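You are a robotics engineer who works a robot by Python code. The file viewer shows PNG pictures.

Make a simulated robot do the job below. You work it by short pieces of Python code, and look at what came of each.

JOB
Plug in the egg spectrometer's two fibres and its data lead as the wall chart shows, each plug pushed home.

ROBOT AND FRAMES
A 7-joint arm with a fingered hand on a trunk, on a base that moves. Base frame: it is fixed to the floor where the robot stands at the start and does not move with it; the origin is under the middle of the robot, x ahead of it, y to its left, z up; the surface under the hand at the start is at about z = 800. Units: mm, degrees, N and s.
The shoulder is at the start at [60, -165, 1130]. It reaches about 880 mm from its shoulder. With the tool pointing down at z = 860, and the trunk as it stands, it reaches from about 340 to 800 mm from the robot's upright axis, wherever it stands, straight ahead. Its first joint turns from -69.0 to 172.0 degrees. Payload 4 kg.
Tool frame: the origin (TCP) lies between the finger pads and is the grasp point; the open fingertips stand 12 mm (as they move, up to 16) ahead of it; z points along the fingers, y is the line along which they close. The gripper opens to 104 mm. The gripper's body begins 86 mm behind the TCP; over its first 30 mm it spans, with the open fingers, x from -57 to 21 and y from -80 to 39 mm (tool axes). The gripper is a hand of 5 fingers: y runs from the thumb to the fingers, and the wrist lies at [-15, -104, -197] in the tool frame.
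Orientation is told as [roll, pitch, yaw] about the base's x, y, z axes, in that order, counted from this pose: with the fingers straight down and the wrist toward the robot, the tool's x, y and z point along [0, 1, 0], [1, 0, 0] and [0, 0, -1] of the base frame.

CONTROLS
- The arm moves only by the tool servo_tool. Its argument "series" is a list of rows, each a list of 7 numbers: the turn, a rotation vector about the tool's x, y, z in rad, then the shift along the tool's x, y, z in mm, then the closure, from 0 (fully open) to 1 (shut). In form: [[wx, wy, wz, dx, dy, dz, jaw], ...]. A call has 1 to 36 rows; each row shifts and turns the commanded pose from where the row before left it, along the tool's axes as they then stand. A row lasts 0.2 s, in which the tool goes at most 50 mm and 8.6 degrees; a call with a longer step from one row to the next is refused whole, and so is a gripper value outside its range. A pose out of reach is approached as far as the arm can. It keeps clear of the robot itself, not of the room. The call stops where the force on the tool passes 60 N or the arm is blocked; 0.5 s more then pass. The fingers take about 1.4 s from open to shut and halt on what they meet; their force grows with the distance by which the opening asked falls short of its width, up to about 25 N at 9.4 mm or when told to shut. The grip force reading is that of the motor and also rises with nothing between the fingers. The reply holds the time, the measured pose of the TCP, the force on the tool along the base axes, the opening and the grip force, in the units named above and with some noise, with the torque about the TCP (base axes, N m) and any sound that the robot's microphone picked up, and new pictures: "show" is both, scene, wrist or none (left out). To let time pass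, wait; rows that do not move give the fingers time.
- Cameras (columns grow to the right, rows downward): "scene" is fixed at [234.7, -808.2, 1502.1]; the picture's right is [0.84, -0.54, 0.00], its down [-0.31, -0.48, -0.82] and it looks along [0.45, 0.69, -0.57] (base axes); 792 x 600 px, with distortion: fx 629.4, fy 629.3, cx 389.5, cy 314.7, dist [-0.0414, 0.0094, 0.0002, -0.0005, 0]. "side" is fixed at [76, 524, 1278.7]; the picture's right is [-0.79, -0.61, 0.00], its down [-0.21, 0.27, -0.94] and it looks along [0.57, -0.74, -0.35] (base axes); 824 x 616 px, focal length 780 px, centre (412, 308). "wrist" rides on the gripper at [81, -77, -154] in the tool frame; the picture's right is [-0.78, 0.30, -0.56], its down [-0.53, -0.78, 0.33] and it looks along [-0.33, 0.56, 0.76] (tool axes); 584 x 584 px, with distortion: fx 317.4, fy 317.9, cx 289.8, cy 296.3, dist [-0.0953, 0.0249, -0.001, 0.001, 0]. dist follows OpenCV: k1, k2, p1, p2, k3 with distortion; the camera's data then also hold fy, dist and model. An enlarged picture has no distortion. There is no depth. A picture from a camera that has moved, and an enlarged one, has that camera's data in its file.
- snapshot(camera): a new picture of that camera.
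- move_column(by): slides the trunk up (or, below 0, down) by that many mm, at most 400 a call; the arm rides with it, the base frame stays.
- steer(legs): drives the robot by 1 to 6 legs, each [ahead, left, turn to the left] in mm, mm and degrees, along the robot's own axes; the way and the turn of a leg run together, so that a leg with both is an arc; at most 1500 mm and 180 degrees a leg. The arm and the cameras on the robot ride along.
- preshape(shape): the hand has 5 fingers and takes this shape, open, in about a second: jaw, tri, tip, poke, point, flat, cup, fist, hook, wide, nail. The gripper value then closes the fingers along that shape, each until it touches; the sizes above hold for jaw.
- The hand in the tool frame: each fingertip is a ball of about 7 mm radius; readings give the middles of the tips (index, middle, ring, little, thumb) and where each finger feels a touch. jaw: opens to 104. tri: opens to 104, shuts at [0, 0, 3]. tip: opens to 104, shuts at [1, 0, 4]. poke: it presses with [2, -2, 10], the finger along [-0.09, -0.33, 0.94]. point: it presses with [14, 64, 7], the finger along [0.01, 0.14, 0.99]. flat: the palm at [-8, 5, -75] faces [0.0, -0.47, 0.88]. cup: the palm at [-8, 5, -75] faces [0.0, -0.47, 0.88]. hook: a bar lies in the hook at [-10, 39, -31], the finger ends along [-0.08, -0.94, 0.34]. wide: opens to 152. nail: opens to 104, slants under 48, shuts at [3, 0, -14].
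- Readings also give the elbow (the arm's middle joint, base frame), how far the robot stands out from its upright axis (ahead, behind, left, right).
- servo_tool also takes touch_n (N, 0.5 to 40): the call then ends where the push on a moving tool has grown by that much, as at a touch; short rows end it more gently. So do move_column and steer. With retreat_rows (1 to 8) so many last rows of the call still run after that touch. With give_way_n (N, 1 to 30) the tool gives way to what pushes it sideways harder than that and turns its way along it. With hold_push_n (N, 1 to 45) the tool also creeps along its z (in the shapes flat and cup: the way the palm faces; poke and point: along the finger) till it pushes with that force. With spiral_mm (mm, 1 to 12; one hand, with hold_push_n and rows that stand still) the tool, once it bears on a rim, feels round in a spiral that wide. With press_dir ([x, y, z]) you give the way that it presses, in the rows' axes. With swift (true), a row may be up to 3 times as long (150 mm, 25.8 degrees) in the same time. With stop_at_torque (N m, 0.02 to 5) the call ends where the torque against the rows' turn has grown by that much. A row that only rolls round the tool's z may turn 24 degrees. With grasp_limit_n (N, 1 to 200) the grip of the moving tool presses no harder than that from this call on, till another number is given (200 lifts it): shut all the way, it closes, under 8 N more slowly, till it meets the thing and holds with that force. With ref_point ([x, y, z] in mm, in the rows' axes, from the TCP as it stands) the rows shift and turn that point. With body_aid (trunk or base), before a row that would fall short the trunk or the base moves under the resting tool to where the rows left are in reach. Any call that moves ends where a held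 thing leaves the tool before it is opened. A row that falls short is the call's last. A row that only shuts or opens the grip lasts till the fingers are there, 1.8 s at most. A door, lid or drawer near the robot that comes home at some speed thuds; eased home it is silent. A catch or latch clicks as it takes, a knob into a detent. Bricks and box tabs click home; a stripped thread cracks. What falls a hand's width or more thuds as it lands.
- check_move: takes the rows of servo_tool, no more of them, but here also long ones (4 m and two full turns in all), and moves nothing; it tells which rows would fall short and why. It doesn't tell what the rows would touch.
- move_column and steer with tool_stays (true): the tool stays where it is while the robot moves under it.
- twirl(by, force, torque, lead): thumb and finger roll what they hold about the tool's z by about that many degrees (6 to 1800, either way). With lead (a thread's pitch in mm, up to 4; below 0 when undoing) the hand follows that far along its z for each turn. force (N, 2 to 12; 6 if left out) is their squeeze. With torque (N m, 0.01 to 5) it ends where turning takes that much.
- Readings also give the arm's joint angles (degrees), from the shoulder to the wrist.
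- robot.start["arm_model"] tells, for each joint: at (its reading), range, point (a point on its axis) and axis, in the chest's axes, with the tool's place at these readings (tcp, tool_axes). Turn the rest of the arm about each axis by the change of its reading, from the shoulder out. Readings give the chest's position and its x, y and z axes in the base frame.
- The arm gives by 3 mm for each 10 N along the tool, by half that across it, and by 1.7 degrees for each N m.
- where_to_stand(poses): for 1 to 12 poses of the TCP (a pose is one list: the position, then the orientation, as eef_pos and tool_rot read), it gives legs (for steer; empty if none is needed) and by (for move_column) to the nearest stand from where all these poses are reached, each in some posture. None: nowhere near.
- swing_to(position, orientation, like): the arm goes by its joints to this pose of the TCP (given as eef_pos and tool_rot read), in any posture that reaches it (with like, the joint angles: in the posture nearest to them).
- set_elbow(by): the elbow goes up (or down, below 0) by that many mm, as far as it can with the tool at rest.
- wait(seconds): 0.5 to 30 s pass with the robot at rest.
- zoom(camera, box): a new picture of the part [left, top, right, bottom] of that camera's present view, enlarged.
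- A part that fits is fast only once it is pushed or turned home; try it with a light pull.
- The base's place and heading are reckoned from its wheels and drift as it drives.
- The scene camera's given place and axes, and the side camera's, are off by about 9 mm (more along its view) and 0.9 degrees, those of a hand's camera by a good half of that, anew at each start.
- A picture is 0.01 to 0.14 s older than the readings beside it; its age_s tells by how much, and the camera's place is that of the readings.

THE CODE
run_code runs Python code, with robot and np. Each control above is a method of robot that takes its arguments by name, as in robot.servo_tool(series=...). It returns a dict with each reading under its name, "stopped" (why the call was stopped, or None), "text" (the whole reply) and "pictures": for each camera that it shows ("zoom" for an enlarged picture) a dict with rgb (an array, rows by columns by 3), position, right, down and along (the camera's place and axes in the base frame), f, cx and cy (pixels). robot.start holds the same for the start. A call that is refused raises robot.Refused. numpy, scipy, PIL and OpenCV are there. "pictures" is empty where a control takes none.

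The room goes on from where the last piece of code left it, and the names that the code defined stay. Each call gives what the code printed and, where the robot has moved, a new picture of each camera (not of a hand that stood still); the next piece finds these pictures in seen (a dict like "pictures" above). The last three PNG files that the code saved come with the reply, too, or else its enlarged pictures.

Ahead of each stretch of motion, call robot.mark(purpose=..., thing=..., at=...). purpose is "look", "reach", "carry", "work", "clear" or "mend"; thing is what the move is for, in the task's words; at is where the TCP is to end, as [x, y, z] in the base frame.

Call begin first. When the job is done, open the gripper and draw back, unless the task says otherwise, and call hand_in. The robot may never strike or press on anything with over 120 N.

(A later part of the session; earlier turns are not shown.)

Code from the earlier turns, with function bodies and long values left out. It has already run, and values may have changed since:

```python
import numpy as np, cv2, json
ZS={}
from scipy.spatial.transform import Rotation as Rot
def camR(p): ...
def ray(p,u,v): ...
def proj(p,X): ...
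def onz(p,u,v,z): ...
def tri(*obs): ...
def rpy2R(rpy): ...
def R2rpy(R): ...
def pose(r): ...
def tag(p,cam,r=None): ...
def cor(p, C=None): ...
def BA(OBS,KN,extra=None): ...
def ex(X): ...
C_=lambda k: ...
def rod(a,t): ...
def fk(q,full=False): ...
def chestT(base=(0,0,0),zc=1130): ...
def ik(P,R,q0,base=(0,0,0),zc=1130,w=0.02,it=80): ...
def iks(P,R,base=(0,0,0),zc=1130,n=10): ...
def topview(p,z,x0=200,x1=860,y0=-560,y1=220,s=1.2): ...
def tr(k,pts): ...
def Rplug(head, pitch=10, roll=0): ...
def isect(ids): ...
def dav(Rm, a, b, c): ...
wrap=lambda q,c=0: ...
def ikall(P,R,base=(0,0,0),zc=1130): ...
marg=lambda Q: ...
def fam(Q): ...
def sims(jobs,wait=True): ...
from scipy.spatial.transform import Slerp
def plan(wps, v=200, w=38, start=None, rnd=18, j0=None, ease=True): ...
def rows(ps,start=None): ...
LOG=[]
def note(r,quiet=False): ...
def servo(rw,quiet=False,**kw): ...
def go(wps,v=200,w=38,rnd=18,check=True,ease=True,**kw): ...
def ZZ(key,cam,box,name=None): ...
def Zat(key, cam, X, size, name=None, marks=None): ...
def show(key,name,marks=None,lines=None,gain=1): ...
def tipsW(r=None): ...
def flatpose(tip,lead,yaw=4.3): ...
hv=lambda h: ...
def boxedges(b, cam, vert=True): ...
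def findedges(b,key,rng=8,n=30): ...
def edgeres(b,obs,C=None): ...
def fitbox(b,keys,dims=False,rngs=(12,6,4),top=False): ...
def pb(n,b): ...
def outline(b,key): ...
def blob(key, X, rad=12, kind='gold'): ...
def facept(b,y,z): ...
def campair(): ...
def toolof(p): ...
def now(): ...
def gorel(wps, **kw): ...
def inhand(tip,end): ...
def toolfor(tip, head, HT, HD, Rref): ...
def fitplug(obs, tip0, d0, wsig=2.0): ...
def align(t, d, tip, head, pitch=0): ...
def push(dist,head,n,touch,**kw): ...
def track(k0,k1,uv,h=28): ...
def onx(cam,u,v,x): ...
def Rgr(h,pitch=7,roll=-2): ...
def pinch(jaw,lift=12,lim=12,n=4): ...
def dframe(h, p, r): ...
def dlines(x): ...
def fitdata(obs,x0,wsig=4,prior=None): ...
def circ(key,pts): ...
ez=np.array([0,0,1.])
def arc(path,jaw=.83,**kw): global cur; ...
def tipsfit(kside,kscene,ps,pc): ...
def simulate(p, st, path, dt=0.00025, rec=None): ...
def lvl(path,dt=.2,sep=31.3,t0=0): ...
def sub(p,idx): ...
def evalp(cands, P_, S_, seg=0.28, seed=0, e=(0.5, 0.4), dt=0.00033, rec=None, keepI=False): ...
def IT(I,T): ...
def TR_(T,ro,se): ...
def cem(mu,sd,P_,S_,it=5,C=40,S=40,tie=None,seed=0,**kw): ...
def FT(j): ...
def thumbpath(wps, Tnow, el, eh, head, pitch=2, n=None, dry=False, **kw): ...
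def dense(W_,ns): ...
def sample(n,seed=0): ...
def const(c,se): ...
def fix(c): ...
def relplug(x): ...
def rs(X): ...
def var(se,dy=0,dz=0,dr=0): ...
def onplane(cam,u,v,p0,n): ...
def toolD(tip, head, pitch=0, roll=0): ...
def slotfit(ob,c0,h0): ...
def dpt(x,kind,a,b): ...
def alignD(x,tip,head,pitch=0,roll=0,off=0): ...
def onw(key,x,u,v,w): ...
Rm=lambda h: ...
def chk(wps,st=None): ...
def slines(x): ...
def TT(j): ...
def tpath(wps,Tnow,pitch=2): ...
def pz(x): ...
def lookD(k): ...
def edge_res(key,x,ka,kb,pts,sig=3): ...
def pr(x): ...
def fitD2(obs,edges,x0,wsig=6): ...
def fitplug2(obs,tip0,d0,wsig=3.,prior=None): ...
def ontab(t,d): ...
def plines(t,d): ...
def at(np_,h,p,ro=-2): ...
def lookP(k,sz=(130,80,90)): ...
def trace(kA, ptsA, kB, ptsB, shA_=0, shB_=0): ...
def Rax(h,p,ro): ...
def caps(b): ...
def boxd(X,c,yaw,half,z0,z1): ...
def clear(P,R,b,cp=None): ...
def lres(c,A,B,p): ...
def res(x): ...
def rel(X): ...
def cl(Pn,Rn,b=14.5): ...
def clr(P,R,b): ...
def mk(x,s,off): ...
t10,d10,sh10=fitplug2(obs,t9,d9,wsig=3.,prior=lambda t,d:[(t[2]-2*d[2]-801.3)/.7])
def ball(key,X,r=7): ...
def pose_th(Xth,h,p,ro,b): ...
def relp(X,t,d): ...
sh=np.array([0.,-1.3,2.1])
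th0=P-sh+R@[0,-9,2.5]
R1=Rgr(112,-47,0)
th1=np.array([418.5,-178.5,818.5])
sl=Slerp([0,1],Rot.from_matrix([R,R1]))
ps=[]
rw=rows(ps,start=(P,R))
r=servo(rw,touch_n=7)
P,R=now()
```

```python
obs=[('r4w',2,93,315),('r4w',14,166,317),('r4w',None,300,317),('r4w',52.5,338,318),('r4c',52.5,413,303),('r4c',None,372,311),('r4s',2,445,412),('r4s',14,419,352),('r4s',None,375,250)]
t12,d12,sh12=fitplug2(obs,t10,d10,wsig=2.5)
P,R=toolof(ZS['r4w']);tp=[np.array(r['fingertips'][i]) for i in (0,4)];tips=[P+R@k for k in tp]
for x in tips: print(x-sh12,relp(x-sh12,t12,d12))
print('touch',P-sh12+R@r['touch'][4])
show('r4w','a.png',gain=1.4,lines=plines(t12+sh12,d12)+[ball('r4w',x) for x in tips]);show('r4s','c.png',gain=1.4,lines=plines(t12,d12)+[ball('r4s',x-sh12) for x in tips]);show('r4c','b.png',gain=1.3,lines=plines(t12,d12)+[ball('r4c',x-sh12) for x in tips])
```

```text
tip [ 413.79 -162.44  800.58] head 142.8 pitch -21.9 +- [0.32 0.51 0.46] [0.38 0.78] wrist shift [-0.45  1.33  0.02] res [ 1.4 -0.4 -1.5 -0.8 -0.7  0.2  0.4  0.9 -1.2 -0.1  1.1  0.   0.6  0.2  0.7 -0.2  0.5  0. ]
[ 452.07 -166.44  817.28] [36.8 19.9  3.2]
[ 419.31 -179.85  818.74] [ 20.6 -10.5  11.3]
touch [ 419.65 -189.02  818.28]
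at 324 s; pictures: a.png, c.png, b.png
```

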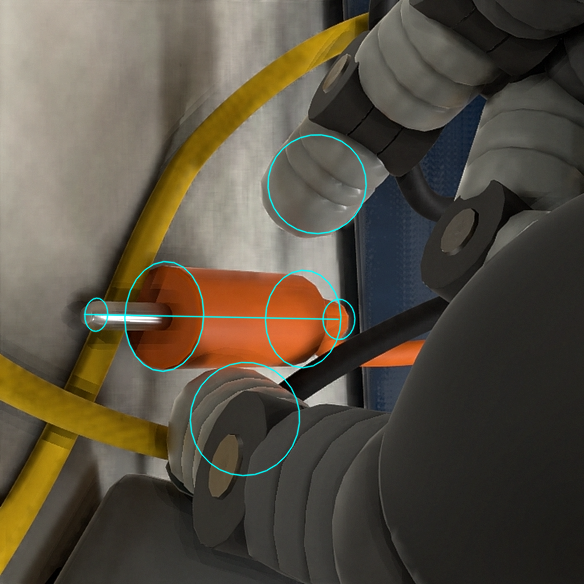

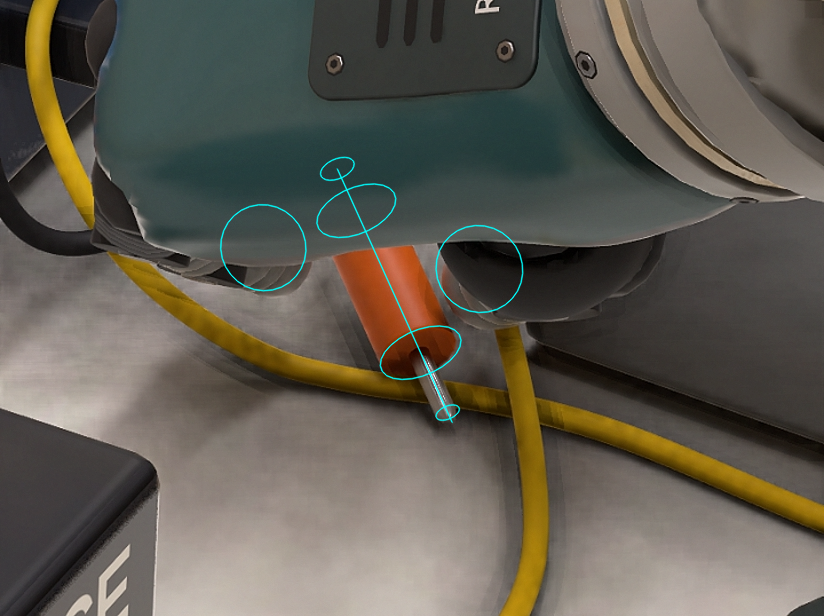

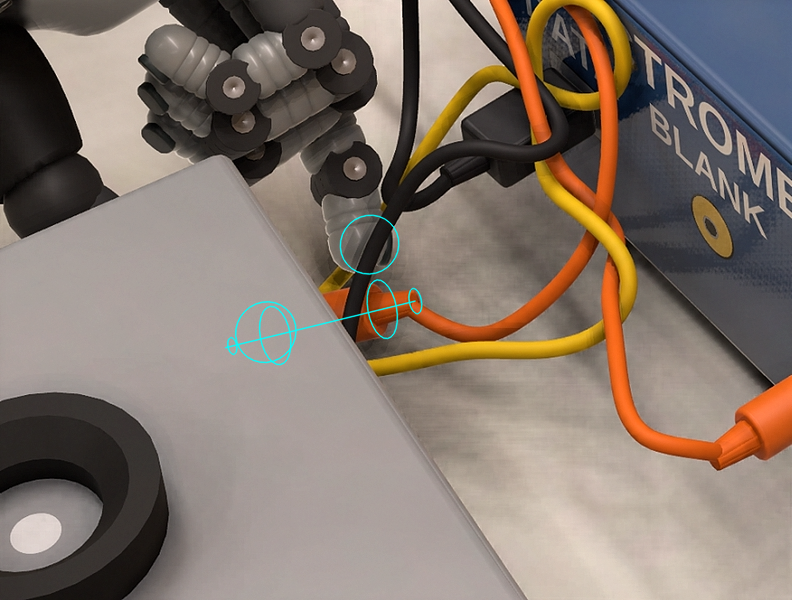

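```python
P,R=now();s=R.T@np.array([2.2,.4,-8.3])
r=servo([[0,0,0,*map(float,s/4),.8]]*4,touch_n=5);print(r['fingertips'],r.get('touch'))
P2,R2=now();print(P2-P)
Zat('r5w','wrist',P2,130);show('r5w','a.png',gain=1.4)
Zat('r5c','scene',[450,-190,820],130);show('r5c','b.png',gain=1.3,lines=plines(t12,d12))
Zat('r5s','side',[420,-160,820],120);show('r5s','c.png',gain=1.4,lines=plines(t12,d12))
```

```text
t 325.3 stop: None pos [435.7, -170.4, 812.9] rot [-46.5, 0.3, 21.8] F [-0.3, 0.3, 0.7] open 23.7 grip 0.8 q [84.5, 26.1, -135.6, 102.8, -163.8, 78.9, -103.9] zc 1236.0
    touch: [-, -, -, -, [2.9, -12.8, 2.9]] | joints allow a turn about the tool's z of: [320.0, -50.0]
[[0.8, 17.7, 3.5], [-9.8, -3.7, -47.1], [-24.8, -7.8, -54.6], [-35.7, -8.1, -62.0], [-0.6, -18.8, 3.7]] [None, None, None, None, [2.9, -12.8, 2.9]]
[ 1.66  1.29 -7.64]
at 325 s; pictures: scene, wrist, side, a.png, b.png, c.png
```

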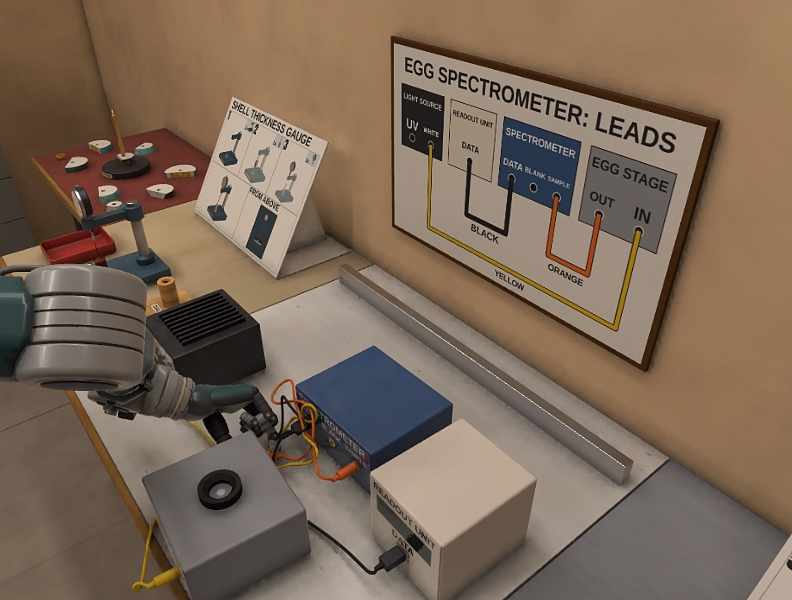

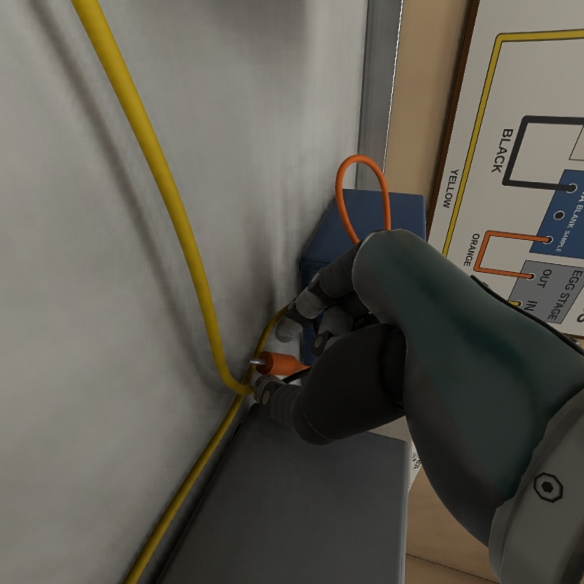

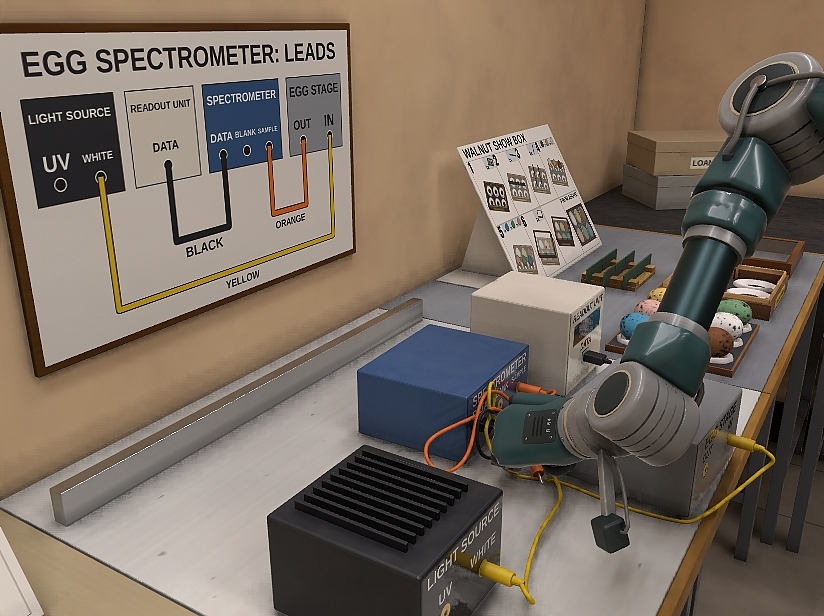

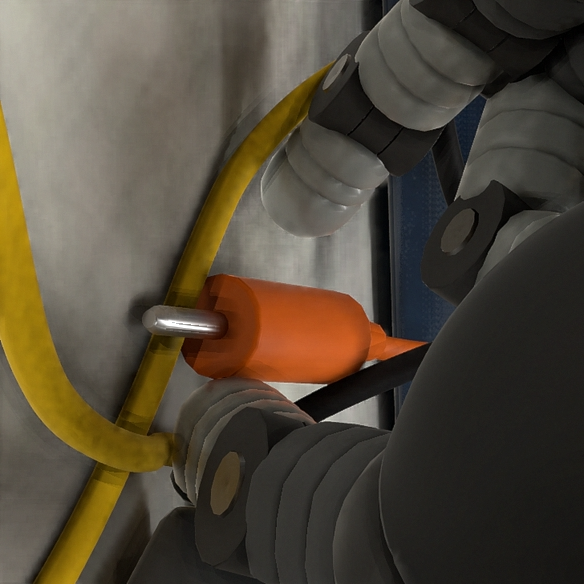

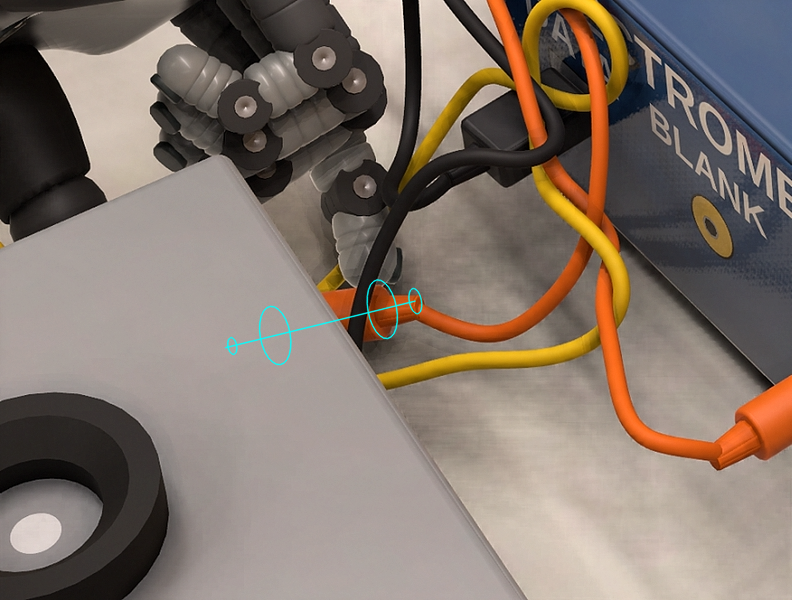

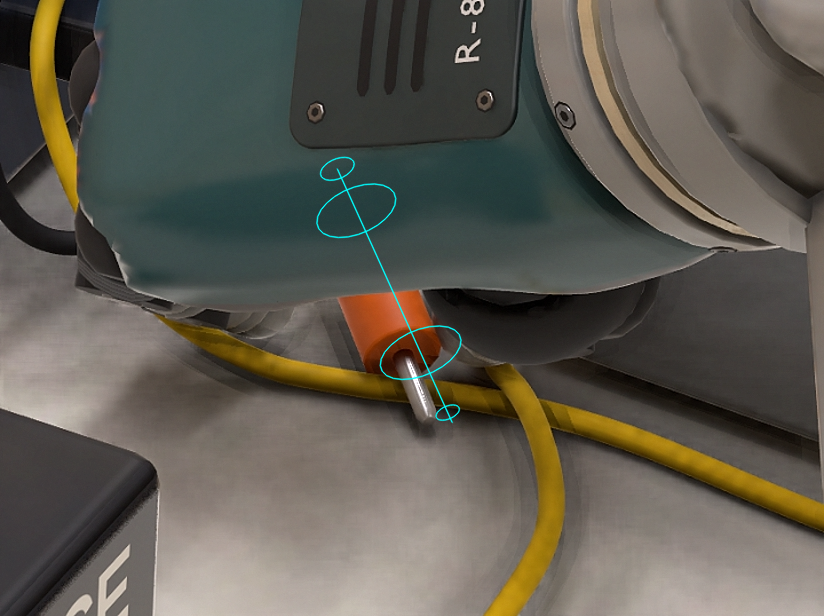

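```python
P,R=now();s=R.T@np.array([3.5,.6,-1.0])
r=servo([[0,0,0,*map(float,s/2),.8],[0,0,0,*map(float,s/2),.83]]+[[0,0,0,0,0,0,1.]]*2,grasp_limit_n=4);print(r['fingertips'],r.get('touch'))
P2,R2=now();print(P2-P)
Zat('r6w','wrist',P2,130);show('r6w','a.png',gain=1.4)
Zat('r6c','scene',[450,-190,820],130);show('r6c','b.png',gain=1.3,lines=plines(t12,d12))
Zat('r6s','side',[420,-160,820],120);show('r6s','c.png',gain=1.4,lines=plines(t12,d12))
```

```text
t 326.9 stop: None pos [437.5, -169.1, 812.7] rot [-46.5, 0.3, 21.9] F [-0.2, 0.6, 1.6] open 12.6 grip 3.0 q [84.4, 25.9, -135.5, 102.2, -163.7, 78.5, -104.0] zc 1236.0
    mean force: [-0.48, 0.09, 1.5] | touch: [[0.1, 7.3, 5.3], -, -, -, [1.9, -6.5, 3.0]] | joints allow a turn about the tool's z of: [320.0, -50.0]
[[1.1, 11.8, 4.4], [-8.6, -3.4, -52.8], [-25.3, -5.8, -61.3], [-35.5, -7.0, -67.3], [-0.4, -13.7, 2.8]] [[0.1, 7.3, 5.3], None, None, None, [1.9, -6.5, 3.0]]
[ 1.65 -0.58  0.74]
at 327 s; pictures: scene, wrist, side, a.png, b.png, c.png
```

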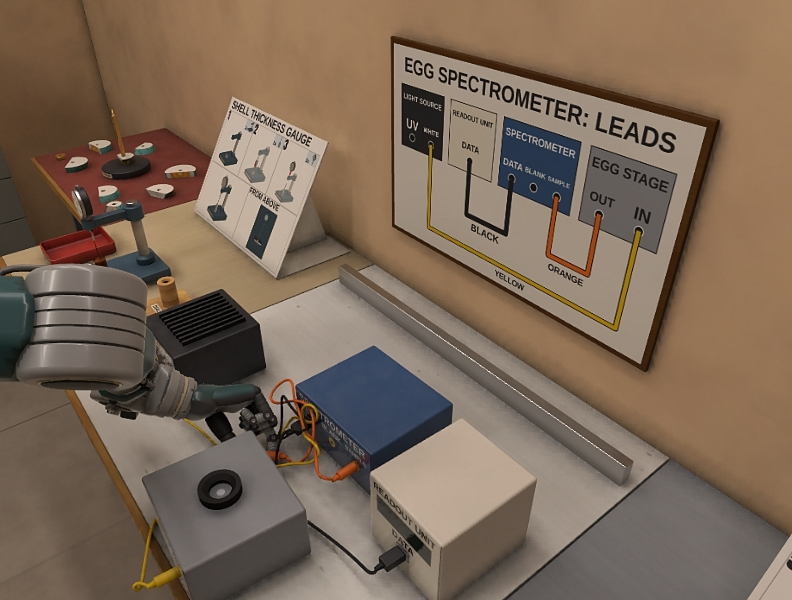

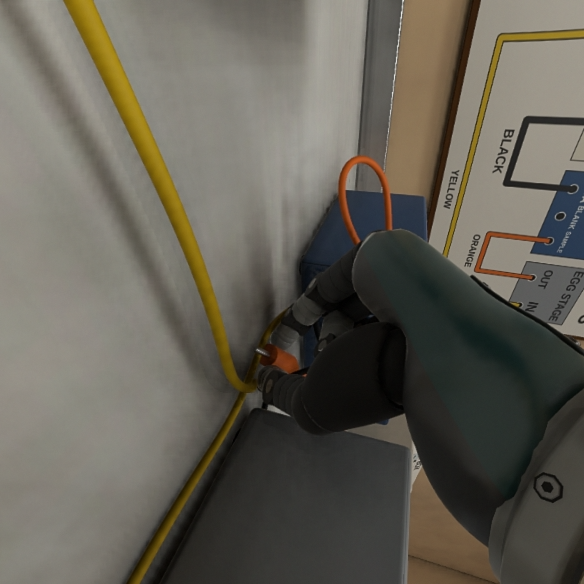

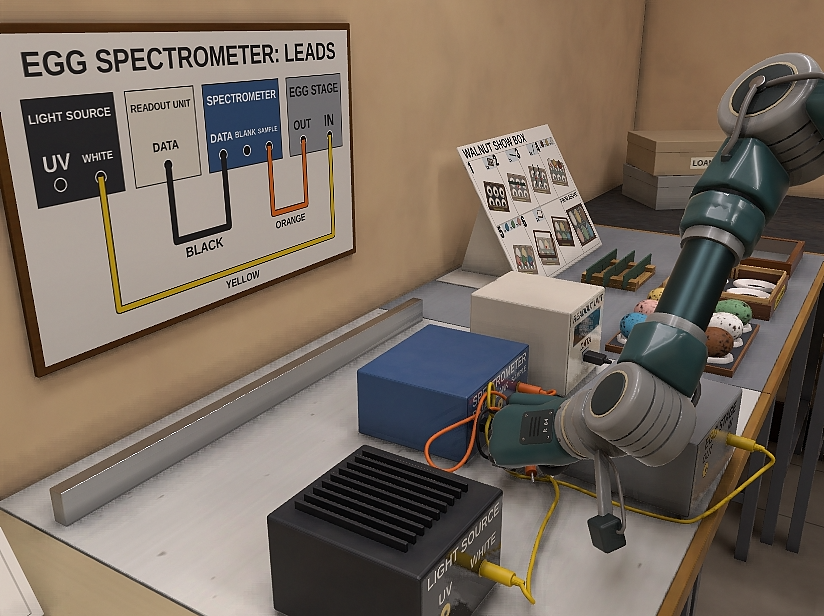

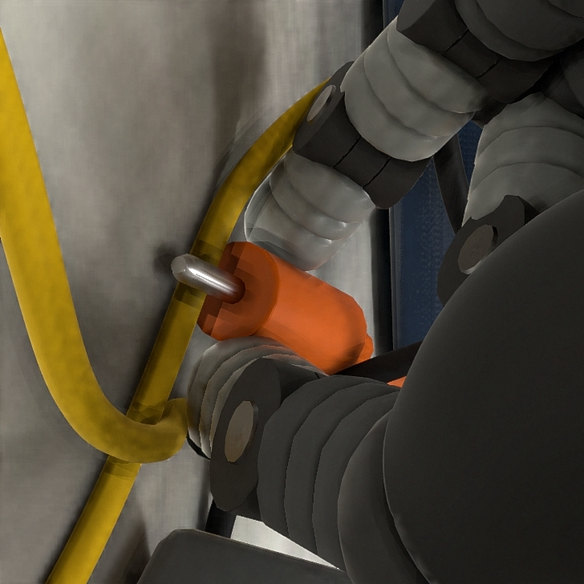

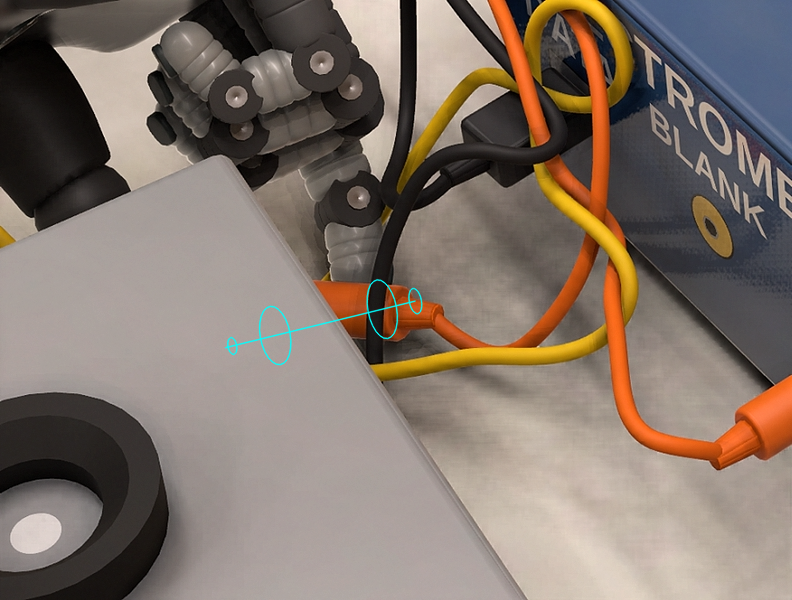

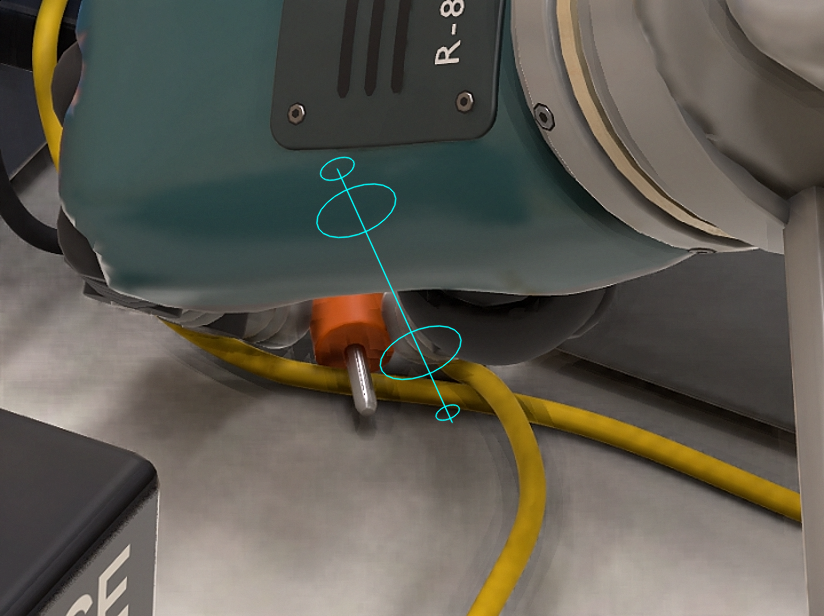

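```python
P,R=now()
robot.mark(purpose='carry',thing='orange fibre plug (out of the corner)',at=[428.,-112.,823.])
wps=[(P+[-1,5,6],R,1.),(np.array([434,-145,822.]),Rgr(111,-41,0),1.),(np.array([428,-112,823.]),Rgr(108,-30,0),1.)]
for p_,R_,_ in wps: print(clear(p_,R_,13))
r=gorel(wps,v=25,w=20,rnd=5,check=True,touch_n=4,grasp_limit_n=7);print(r['fingertips'][0],r['fingertips'][4])
P2,R2=now()
Zat('r7w','wrist',P2,160);show('r7w','a.png',gain=1.4)
Zat('r7c','scene',[460,-170,840],220);show('r7c','b.png',gain=1.3)
Zat('r7s','side',[450,-160,840],240);show('r7s','c.png',gain=1.4)
```

```text
{'stage': (np.float64(11.0), 'th_ip'), 'spec': (np.float64(35.0), 'mid'), 'B2': (np.float64(17.2), 'ix_d'), 'table': (np.float64(9.6), 'ix_d'), 'light': (np.float64(83.7), 'heel')}
{'stage': (np.float64(29.0), 'th_ip'), 'spec': (np.float64(39.8), 'mid'), 'B2': (np.float64(28.6), 'ix_d'), 'table': (np.float64(12.0), 'ix_d'), 'light': (np.float64(73.8), 'heel')}
{'stage': (np.float64(60.0), 'lit'), 'spec': (np.float64(50.1), 'ring'), 'B2': (np.float64(53.1), 'lit'), 'table': (np.float64(12.6), 'ix_d'), 'light': (np.float64(55.4), 'ix_p')}
t 330.3 stop: None pos [429.3, -112.0, 822.8] rot [-30.1, 0.0, 18.0] F [1.0, -1.4, 1.3] open 11.5 grip 7.0 q [85.2, 27.5, -127.5, 104.7, -156.0, 71.7, -100.3] zc 1236.0
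    touch: [[1.6, 6.5, 3.6], -, -, -, [2.1, -5.5, 2.9]] | joints allow a turn about the tool's z of: [330.0, -50.0]
[0.6, 11.2, 4.3] [-0.2, -12.1, 3.2]
at 331 s; pictures: scene, wrist, side, a.png, b.png, c.png
```

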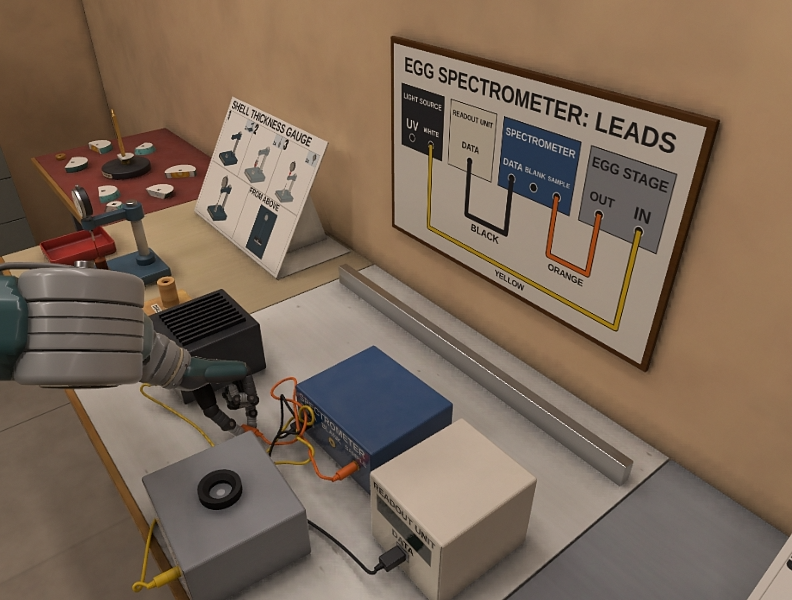

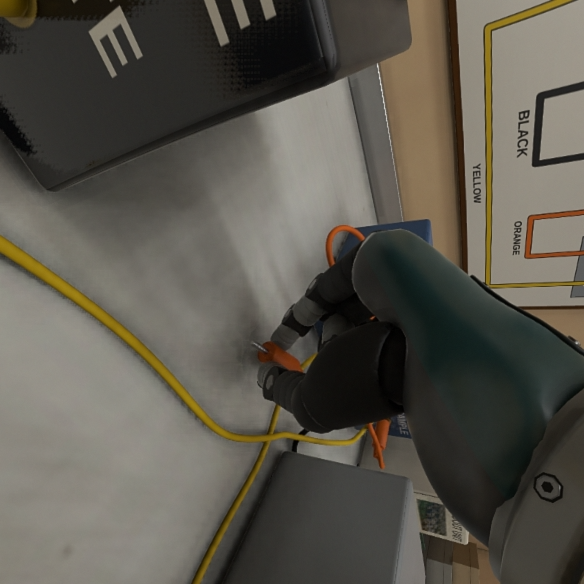

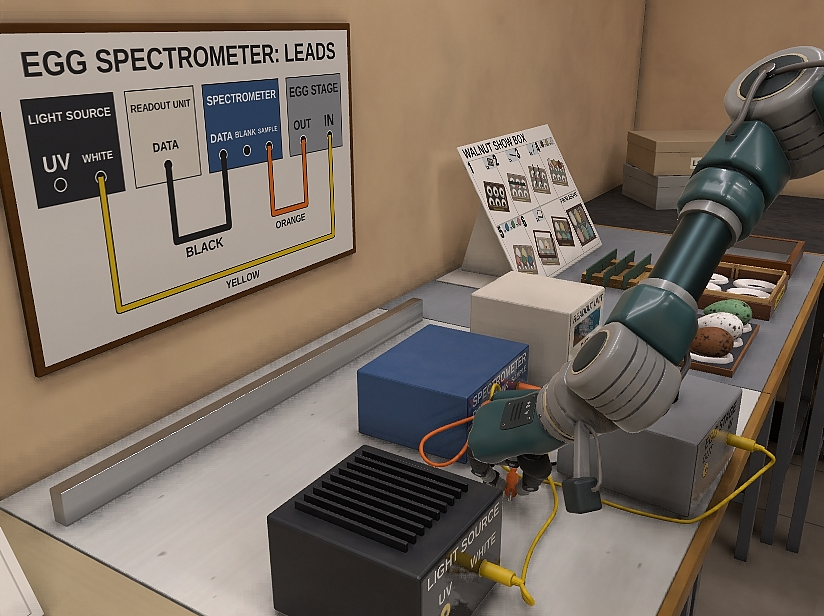

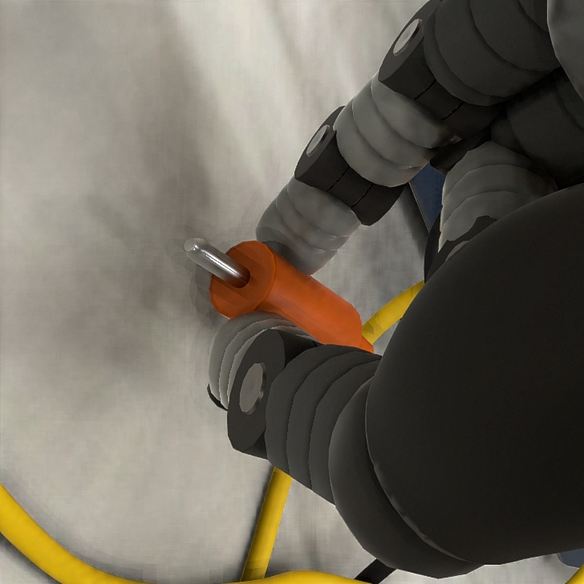

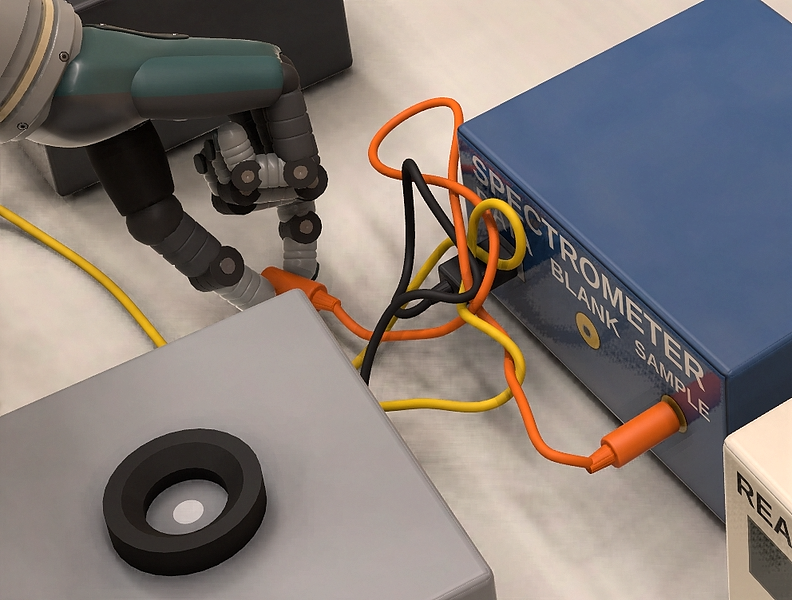

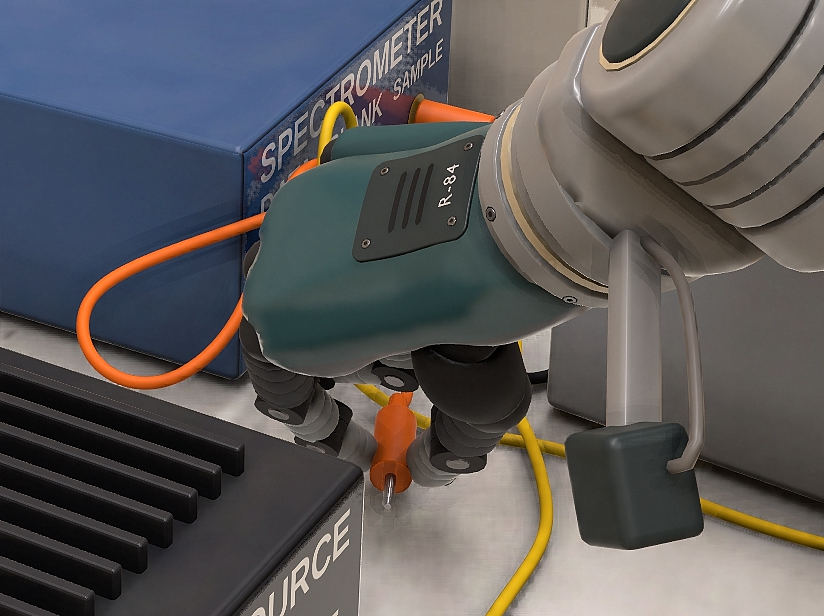

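```python
robot.mark(purpose='carry',thing='orange fibre plug (draw its cord through the twist)',at=[418.,-50.,824.])
wps=[(np.array([418,-50,824.]),Rgr(105,-10,0),1.)]
for p_,R_,_ in wps: print(clear(p_,R_,13),p_+R_@[81,-77,-154])
r=gorel(wps,v=25,w=20,rnd=5,check=True,touch_n=3.5,grasp_limit_n=8);print(r['fingertips'][0],r['fingertips'][4])
P2,R2=now()
Zat('r8w','wrist',P2,160);show('r8w','a.png',gain=1.4)
Zat('r8c','scene',[460,-150,840],220);show('r8c','b.png',gain=1.3)
Zat('r8s','side',[450,-160,840],240);show('r8s','c.png',gain=1.4)
```

```text
{'light': (np.float64(18.0), 'ix_p'), 'table': (np.float64(13.2), 'ix_d'), 'spec': (np.float64(75.2), 'lit'), 'B2': (np.float64(86.1), 'lit'), 'stage': (np.float64(99.0), 'lit')} [316.06  32.95 961.59]
t 334.2 stop: stopped in row 14: the held thing left the tool; the commanded pose is now the measured one pos [418.5, -56.6, 824.1] rot [-12.8, 0.1, 15.3] F [0.4, 0.0, -1.0] open 0.0 grip 2.2 q [83.2, 29.7, -120.8, 105.2, -151.4, 62.1, -95.4] zc 1236.0
    joints allow a turn about the tool's z of: [330.0, -50.0] | stopped in row 14: the held thing left the tool; the commanded pose is now the measured one
[0.8, 6.8, 4.5] [-0.5, -7.7, 2.4]
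at 334 s; pictures: scene, wrist, side, a.png, b.png, c.png
```

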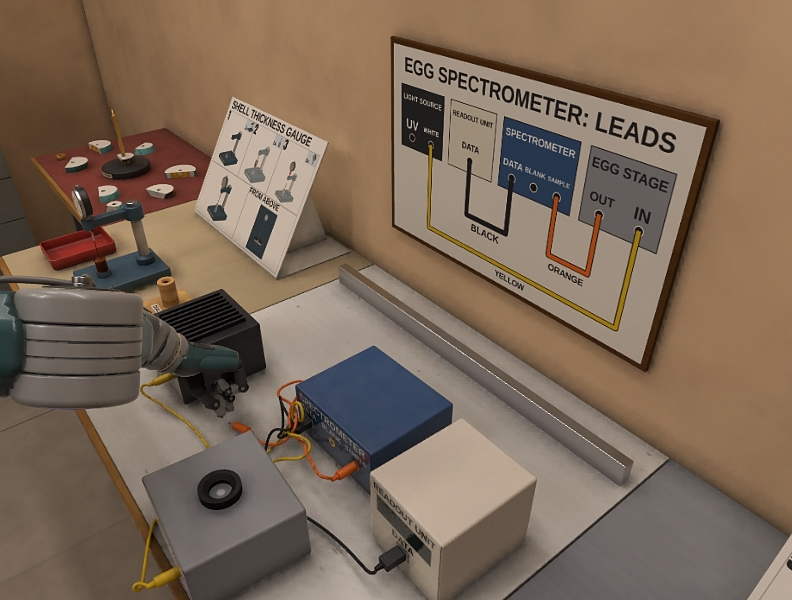

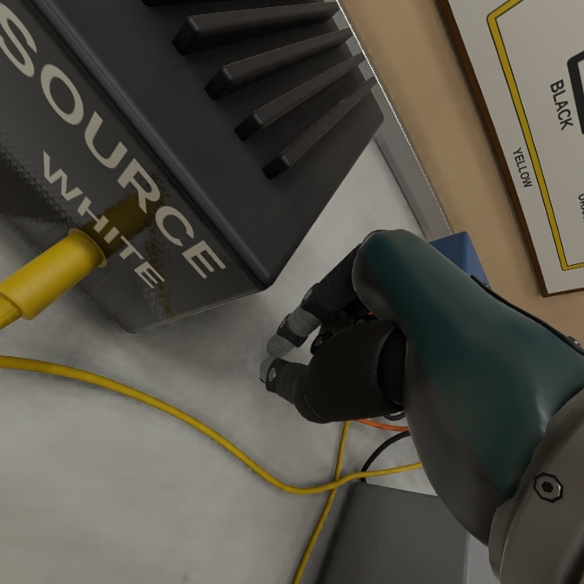

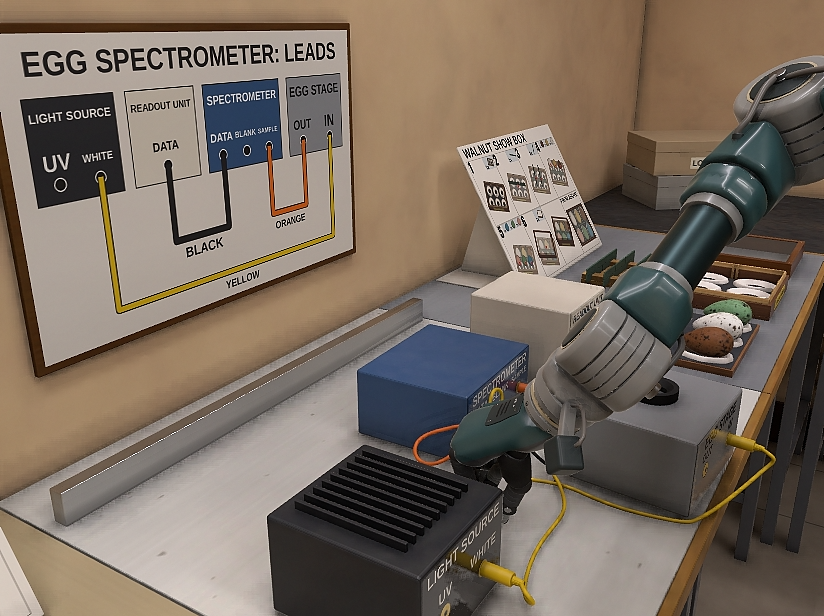

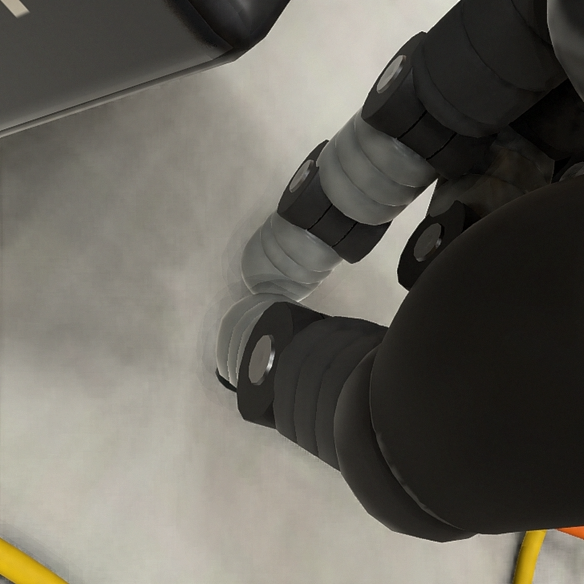

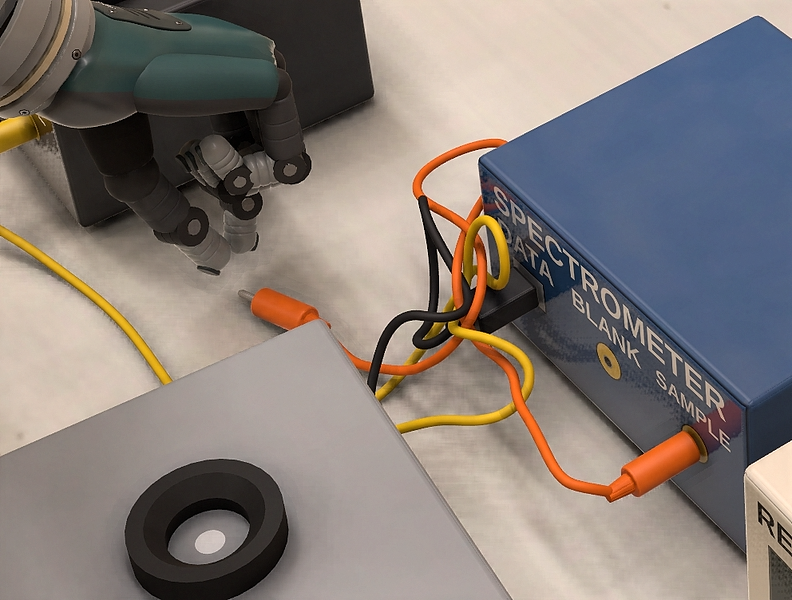

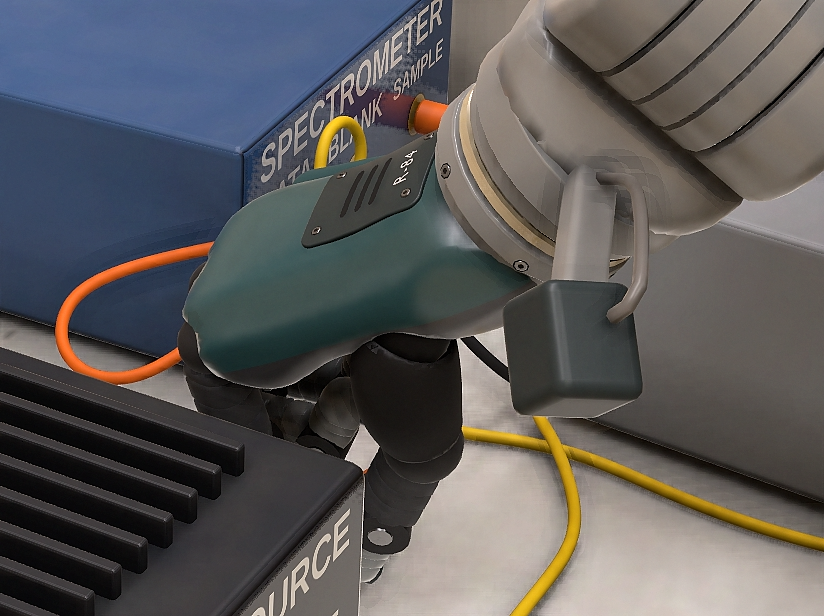

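```python
Zat('k1','scene',[478,-175,848],95);show('k1','a.png',gain=1.4)
Zat('k2','scene',[428,-120,808],70);show('k2','b.png',gain=1.3)
P,R=now();print(P)
```

```text
[418.74 -56.94 823.52]
at 334 s; pictures: a.png, b.png
```

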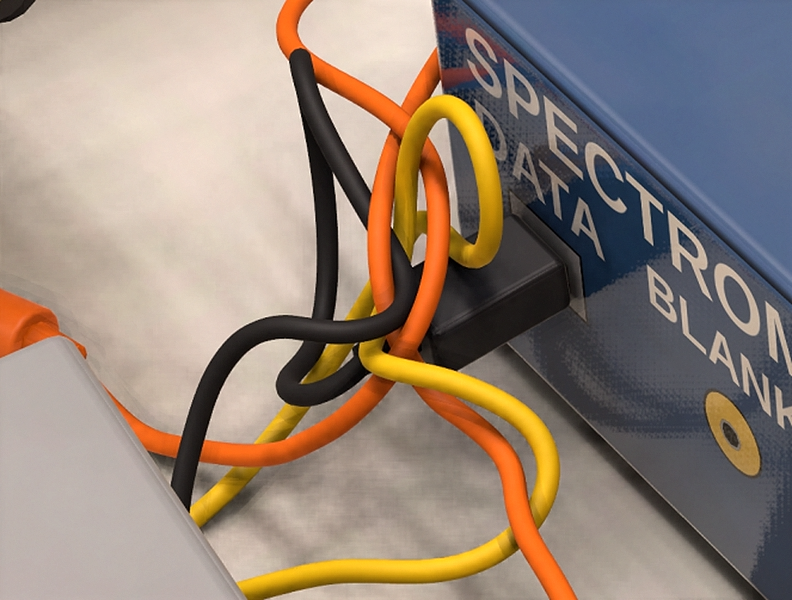

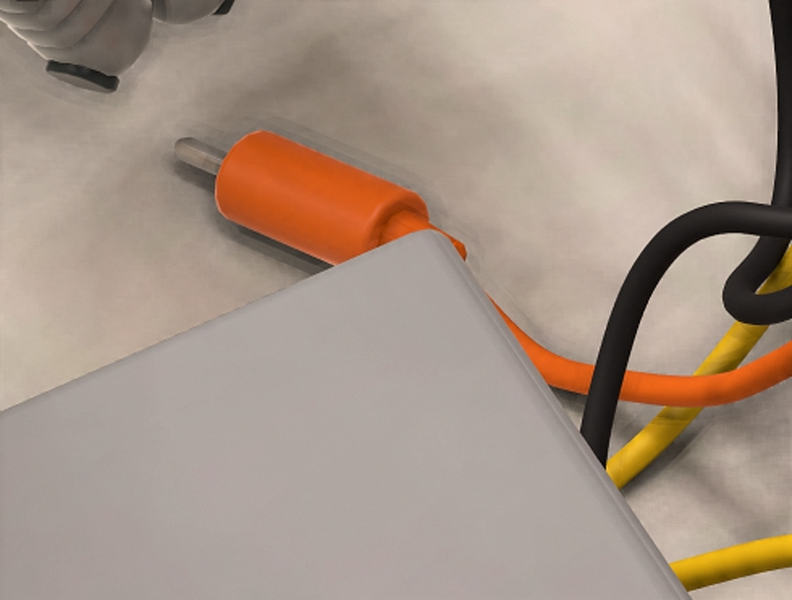

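```python
obs=[('k2',2,186,151),('k2',14,243,174),('k2',43.5,393,233)]
t13,d13,_=fitplug2(obs,np.array([427,-103,806.]),hv(103),prior=ontab)
show('k2','b.png',gain=1.3,lines=plines(t13,d13))
n=0
for l in LOG:
    if l.get('shape')=='nail' and l.get('touch') is not None and n<40:
        n+=1;print(l['time'],l['opening'],l['finger_force'],l['fingertips'][0],l['fingertips'][4],l['touch'][0],l['touch'][4],l['eef_pos'][2],l['tool_rot'],l['ft_force'])
print([l['fingertips'] for l in LOG if l.get('shape')=='nail'][-3:])
```

```text
tip [414.35 -70.12 803.63] head 113.1 pitch -9.4 +- [0.28 0.57 0.52] [0.61 0.69] wrist shift [0. 0. 0.] res [-0.4 -0.1  0.6  0.1 -0.2 -0.   0.   0.   0.   0. ]
39.5 18.2 0.1 [2.8, 16.8, -12.9] [3.0, -17.5, -15.3] None [-1.9, -20.2, -8.5] 793.0 [4.9, -2.4, -0.8] [-0.6, 0.7, 2.3]
41.3 8.6 5.1 [3.8, 10.3, -13.9] [2.2, -13.2, -15.7] [2.4, 6.1, -12.6] [3.4, -8.1, -14.2] 793.3 [4.8, -2.4, -0.8] [0.1, 0.9, 2.5]
43.3 8.2 5.0 [4.7, 9.3, -12.7] [2.2, -13.2, -15.7] [3.8, 5.4, -13.2] [3.6, -6.1, -14.5] 831.3 [4.8, -2.4, -0.8] [-0.5, 0.5, -0.2]
48.1 6.9 8.9 [3.3, 10.4, -13.2] [2.2, -13.2, -15.7] [3.3, 4.9, -13.4] [3.2, -7.4, -14.4] 828.6 [1.7, -0.1, -86.7] [-0.1, -0.5, -0.5]
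54.2 6.3 8.6 [3.3, 10.4, -13.2] [2.2, -13.2, -15.7] [3.7, 5.2, -13.1] [3.1, -6.7, -14.0] 828.5 [-2.8, -0.3, -89.9] [0.0, -0.6, 0.4]
56.4 6.5 9.5 [3.3, 10.4, -13.2] [2.9, -12.5, -15.2] [2.6, 4.6, -13.1] [4.3, -7.1, -13.9] 828.5 [2.0, -0.2, -86.9] [1.4, 0.1, -0.2]
58.2 6.0 12.8 [3.3, 10.4, -13.2] [1.4, -11.8, -16.2] [2.8, 4.8, -12.7] [0.8, -6.7, -14.1] 829.2 [1.7, -0.3, -86.8] [-10.7, -2.7, 1.5]
59.7 6.2 16.0 [3.3, 10.4, -13.2] [1.4, -11.8, -16.2] [3.2, 4.3, -13.7] [1.0, -7.1, -13.5] 828.5 [1.7, -0.3, -86.7] [-14.8, -2.1, 2.2]
60.6 6.2 15.6 [3.3, 10.4, -13.2] [1.4, -11.8, -16.2] [3.0, 6.1, -13.4] [2.0, -6.7, -14.0] 828.1 [1.9, -0.3, -86.7] [-16.9, -2.4, 4.1]
62.8 6.2 15.5 [4.1, 8.5, -13.2] [4.3, -11.6, -16.2] [3.4, 5.8, -11.4] [5.0, -7.3, -14.0] 829.5 [2.1, -0.3, -86.5] [3.0, 0.6, 2.3]
71.1 18.9 0.0 [3.9, 11.8, -18.3] [3.2, -11.2, -19.0] [0.2, 4.6, -12.4] None 799.5 [6.9, -1.7, -13.6] [0.8, 0.5, 1.4]
74.0 21.6 0.1 [2.2, 18.2, -14.7] [3.4, -19.0, -14.5] None [-2.4, -21.6, -8.0] 794.1 [6.9, -1.8, 6.9] [0.2, -0.4, 0.2]
75.9 8.0 5.0 [2.8, 10.2, -12.6] [3.3, -13.1, -16.2] [2.1, 6.3, -13.2] [1.6, -8.1, -14.6] 792.7 [6.9, -1.8, 6.9] [-1.4, -0.3, 2.5]
76.8 7.9 5.1 [4.3, 9.9, -14.3] [3.3, -13.2, -15.1] [4.2, 5.2, -13.2] [2.3, -7.6, -14.4] 803.9 [6.9, -1.8, 6.8] [-0.2, 0.1, -0.1]
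79.2 5.2 12.2 [2.3, 9.2, -13.0] [3.3, -13.2, -15.1] [2.9, 4.4, -11.3] [2.6, -7.7, -14.3] 860.5 [4.2, 0.0, -24.7] [0.2, -0.1, 1.0]
81.0 5.2 12.2 [2.3, 9.2, -13.0] [3.3, -13.2, -15.1] [2.8, 4.9, -11.6] [3.2, -7.6, -13.7] 860.2 [4.2, 0.0, -25.0] [0.4, -0.4, 0.9]
83.1 5.9 11.8 [3.9, 9.7, -13.2] [3.3, -13.2, -15.1] [3.2, 4.7, -13.3] [2.8, -8.3, -13.6] 977.8 [4.2, 0.0, -25.0] [-0.1, 0.7, -0.6]
87.5 6.0 12.0 [3.9, 9.7, -13.2] [3.3, -13.2, -15.1] [3.0, 4.6, -12.8] [2.8, -8.7, -14.2] 829.0 [3.2, 0.0, -91.2] [0.6, 0.3, -1.6]
89.1 6.0 12.2 [3.9, 9.7, -13.2] [3.3, -13.2, -15.1] [2.3, 3.7, -13.2] [3.1, -8.7, -14.0] 830.0 [6.0, 0.4, -92.0] [0.2, -0.2, 0.2]
91.9 4.8 15.9 [2.6, 9.6, -12.8] [1.2, -11.8, -13.9] [1.7, 4.1, -11.9] [1.2, -7.7, -14.3] 830.2 [5.7, 0.3, -92.2] [-12.9, 0.2, 1.4]
93.3 5.3 15.6 [4.4, 9.5, -12.7] [3.2, -13.1, -14.7] [2.4, 4.3, -12.1] [3.4, -7.6, -14.5] 829.3 [6.2, 0.4, -91.9] [1.0, 0.5, 0.7]
94.4 5.2 16.3 [3.7, 8.2, -13.0] [4.5, -13.4, -14.9] [3.8, 3.9, -11.2] [4.5, -7.8, -14.2] 829.6 [6.2, 0.4, -91.9] [1.7, 1.1, 1.8]
106.3 20.6 0.1 [3.5, 17.1, -14.4] [1.3, -16.2, -16.5] [-1.8, 11.2, -8.4] None 805.5 [2.0, -0.5, 81.4] [0.5, -0.3, 1.0]
113.2 22.4 0.1 [3.0, 17.3, -13.5] [2.7, -19.1, -15.2] None None 795.1 [2.8, -2.8, 92.3] [0.8, -0.4, 1.5]
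115.6 7.6 4.8 [3.4, 9.6, -13.3] [3.8, -12.6, -14.7] [0.8, 4.5, -10.6] [1.9, -8.1, -13.8] 793.3 [2.9, -2.9, 92.3] [0.4, -0.1, 3.2]
273.8 19.4 0.0 [2.2, 17.2, -13.8] [1.9, -17.6, -15.2] [1.8, 27.8, -8.0] None 800.2 [-16.9, -8.5, 57.7] [0.2, -0.7, 0.5]
275.8 9.7 4.7 [3.4, 11.0, -14.0] [3.0, -13.3, -16.5] [2.3, 6.3, -12.7] [2.7, -6.7, -15.3] 800.2 [-16.9, -8.5, 57.6] [-0.8, 0.4, 2.1]
276.8 7.7 11.7 [3.0, 10.7, -14.4] [3.8, -11.4, -16.4] [3.0, 5.2, -13.6] [3.2, -7.5, -14.8] 800.3 [-16.9, -8.5, 57.7] [0.4, 0.1, 1.6]
279.0 7.7 12.6 [3.0, 10.7, -14.4] [3.8, -11.4, -16.4] [2.9, 5.1, -12.8] [2.3, -6.8, -15.3] 825.8 [-8.2, -4.9, 61.9] [0.3, -0.3, -0.3]
284.0 5.9 14.8 [4.3, 8.7, -13.7] [2.1, -11.5, -16.2] [2.7, 4.7, -12.1] [1.6, -7.3, -13.8] 892.0 [16.8, -1.6, 167.7] [-1.3, 0.4, -0.2]
289.4 5.1 15.0 [6.6, 7.5, -13.9] [5.4, -13.7, -15.0] [6.7, 3.8, -11.0] [5.9, -8.3, -11.8] 884.9 [0.4, -2.1, -87.4] [-0.4, 1.0, 0.0]
293.4 5.6 13.2 [5.9, 9.0, -14.3] [4.1, -11.9, -14.8] [6.1, 5.1, -11.7] [6.8, -6.3, -11.0] 829.1 [-1.0, -2.0, -82.8] [0.4, -0.2, 0.3]
296.1 5.9 13.0 [8.7, 8.5, -14.1] [2.1, -12.2, -15.0] [5.9, 3.6, -11.4] [6.0, -7.7, -11.2] 829.9 [-1.6, -1.9, -91.8] [0.8, 0.7, 0.6]
298.8 5.5 15.1 [7.8, 8.8, -13.8] [2.1, -12.2, -15.0] [7.9, 4.3, -11.8] [5.1, -7.1, -11.2] 830.7 [-1.6, -2.0, -91.9] [-2.5, -2.6, -0.5]
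300.9 4.5 15.4 [4.1, 8.4, -12.6] [-0.9, -12.5, -15.2] [2.2, 5.1, -10.4] [-1.5, -7.2, -10.8] 831.9 [-1.7, -1.9, -92.0] [-10.5, -3.1, -1.2]
302.9 4.8 15.4 [3.6, 8.3, -13.9] [2.3, -13.4, -14.3] [0.7, 4.4, -10.3] [3.3, -8.7, -10.9] 832.7 [-1.4, -1.7, -91.6] [7.7, 1.2, -0.8]
[[[3.6, 8.3, -13.9], [-9.7, -2.1, -58.6], [-24.3, -4.2, -66.7], [-37.7, -4.7, -71.6], [2.3, -13.4, -14.3]], [[1.8, 20.5, -13.5], [-8.5, -2.4, -47.8], [-25.3, -6.8, -55.5], [-37.3, -8.5, -62.7], [2.1, -19.8, -14.8]], [[1.8, 20.5, -13.5], [-8.5, -2.4, -47.8], [-25.3, -6.8, -55.5], [-35.9, -8.2, -61.1], [1.7, -20.8, -14.5]]]
at 334 s; pictures: b.png
```

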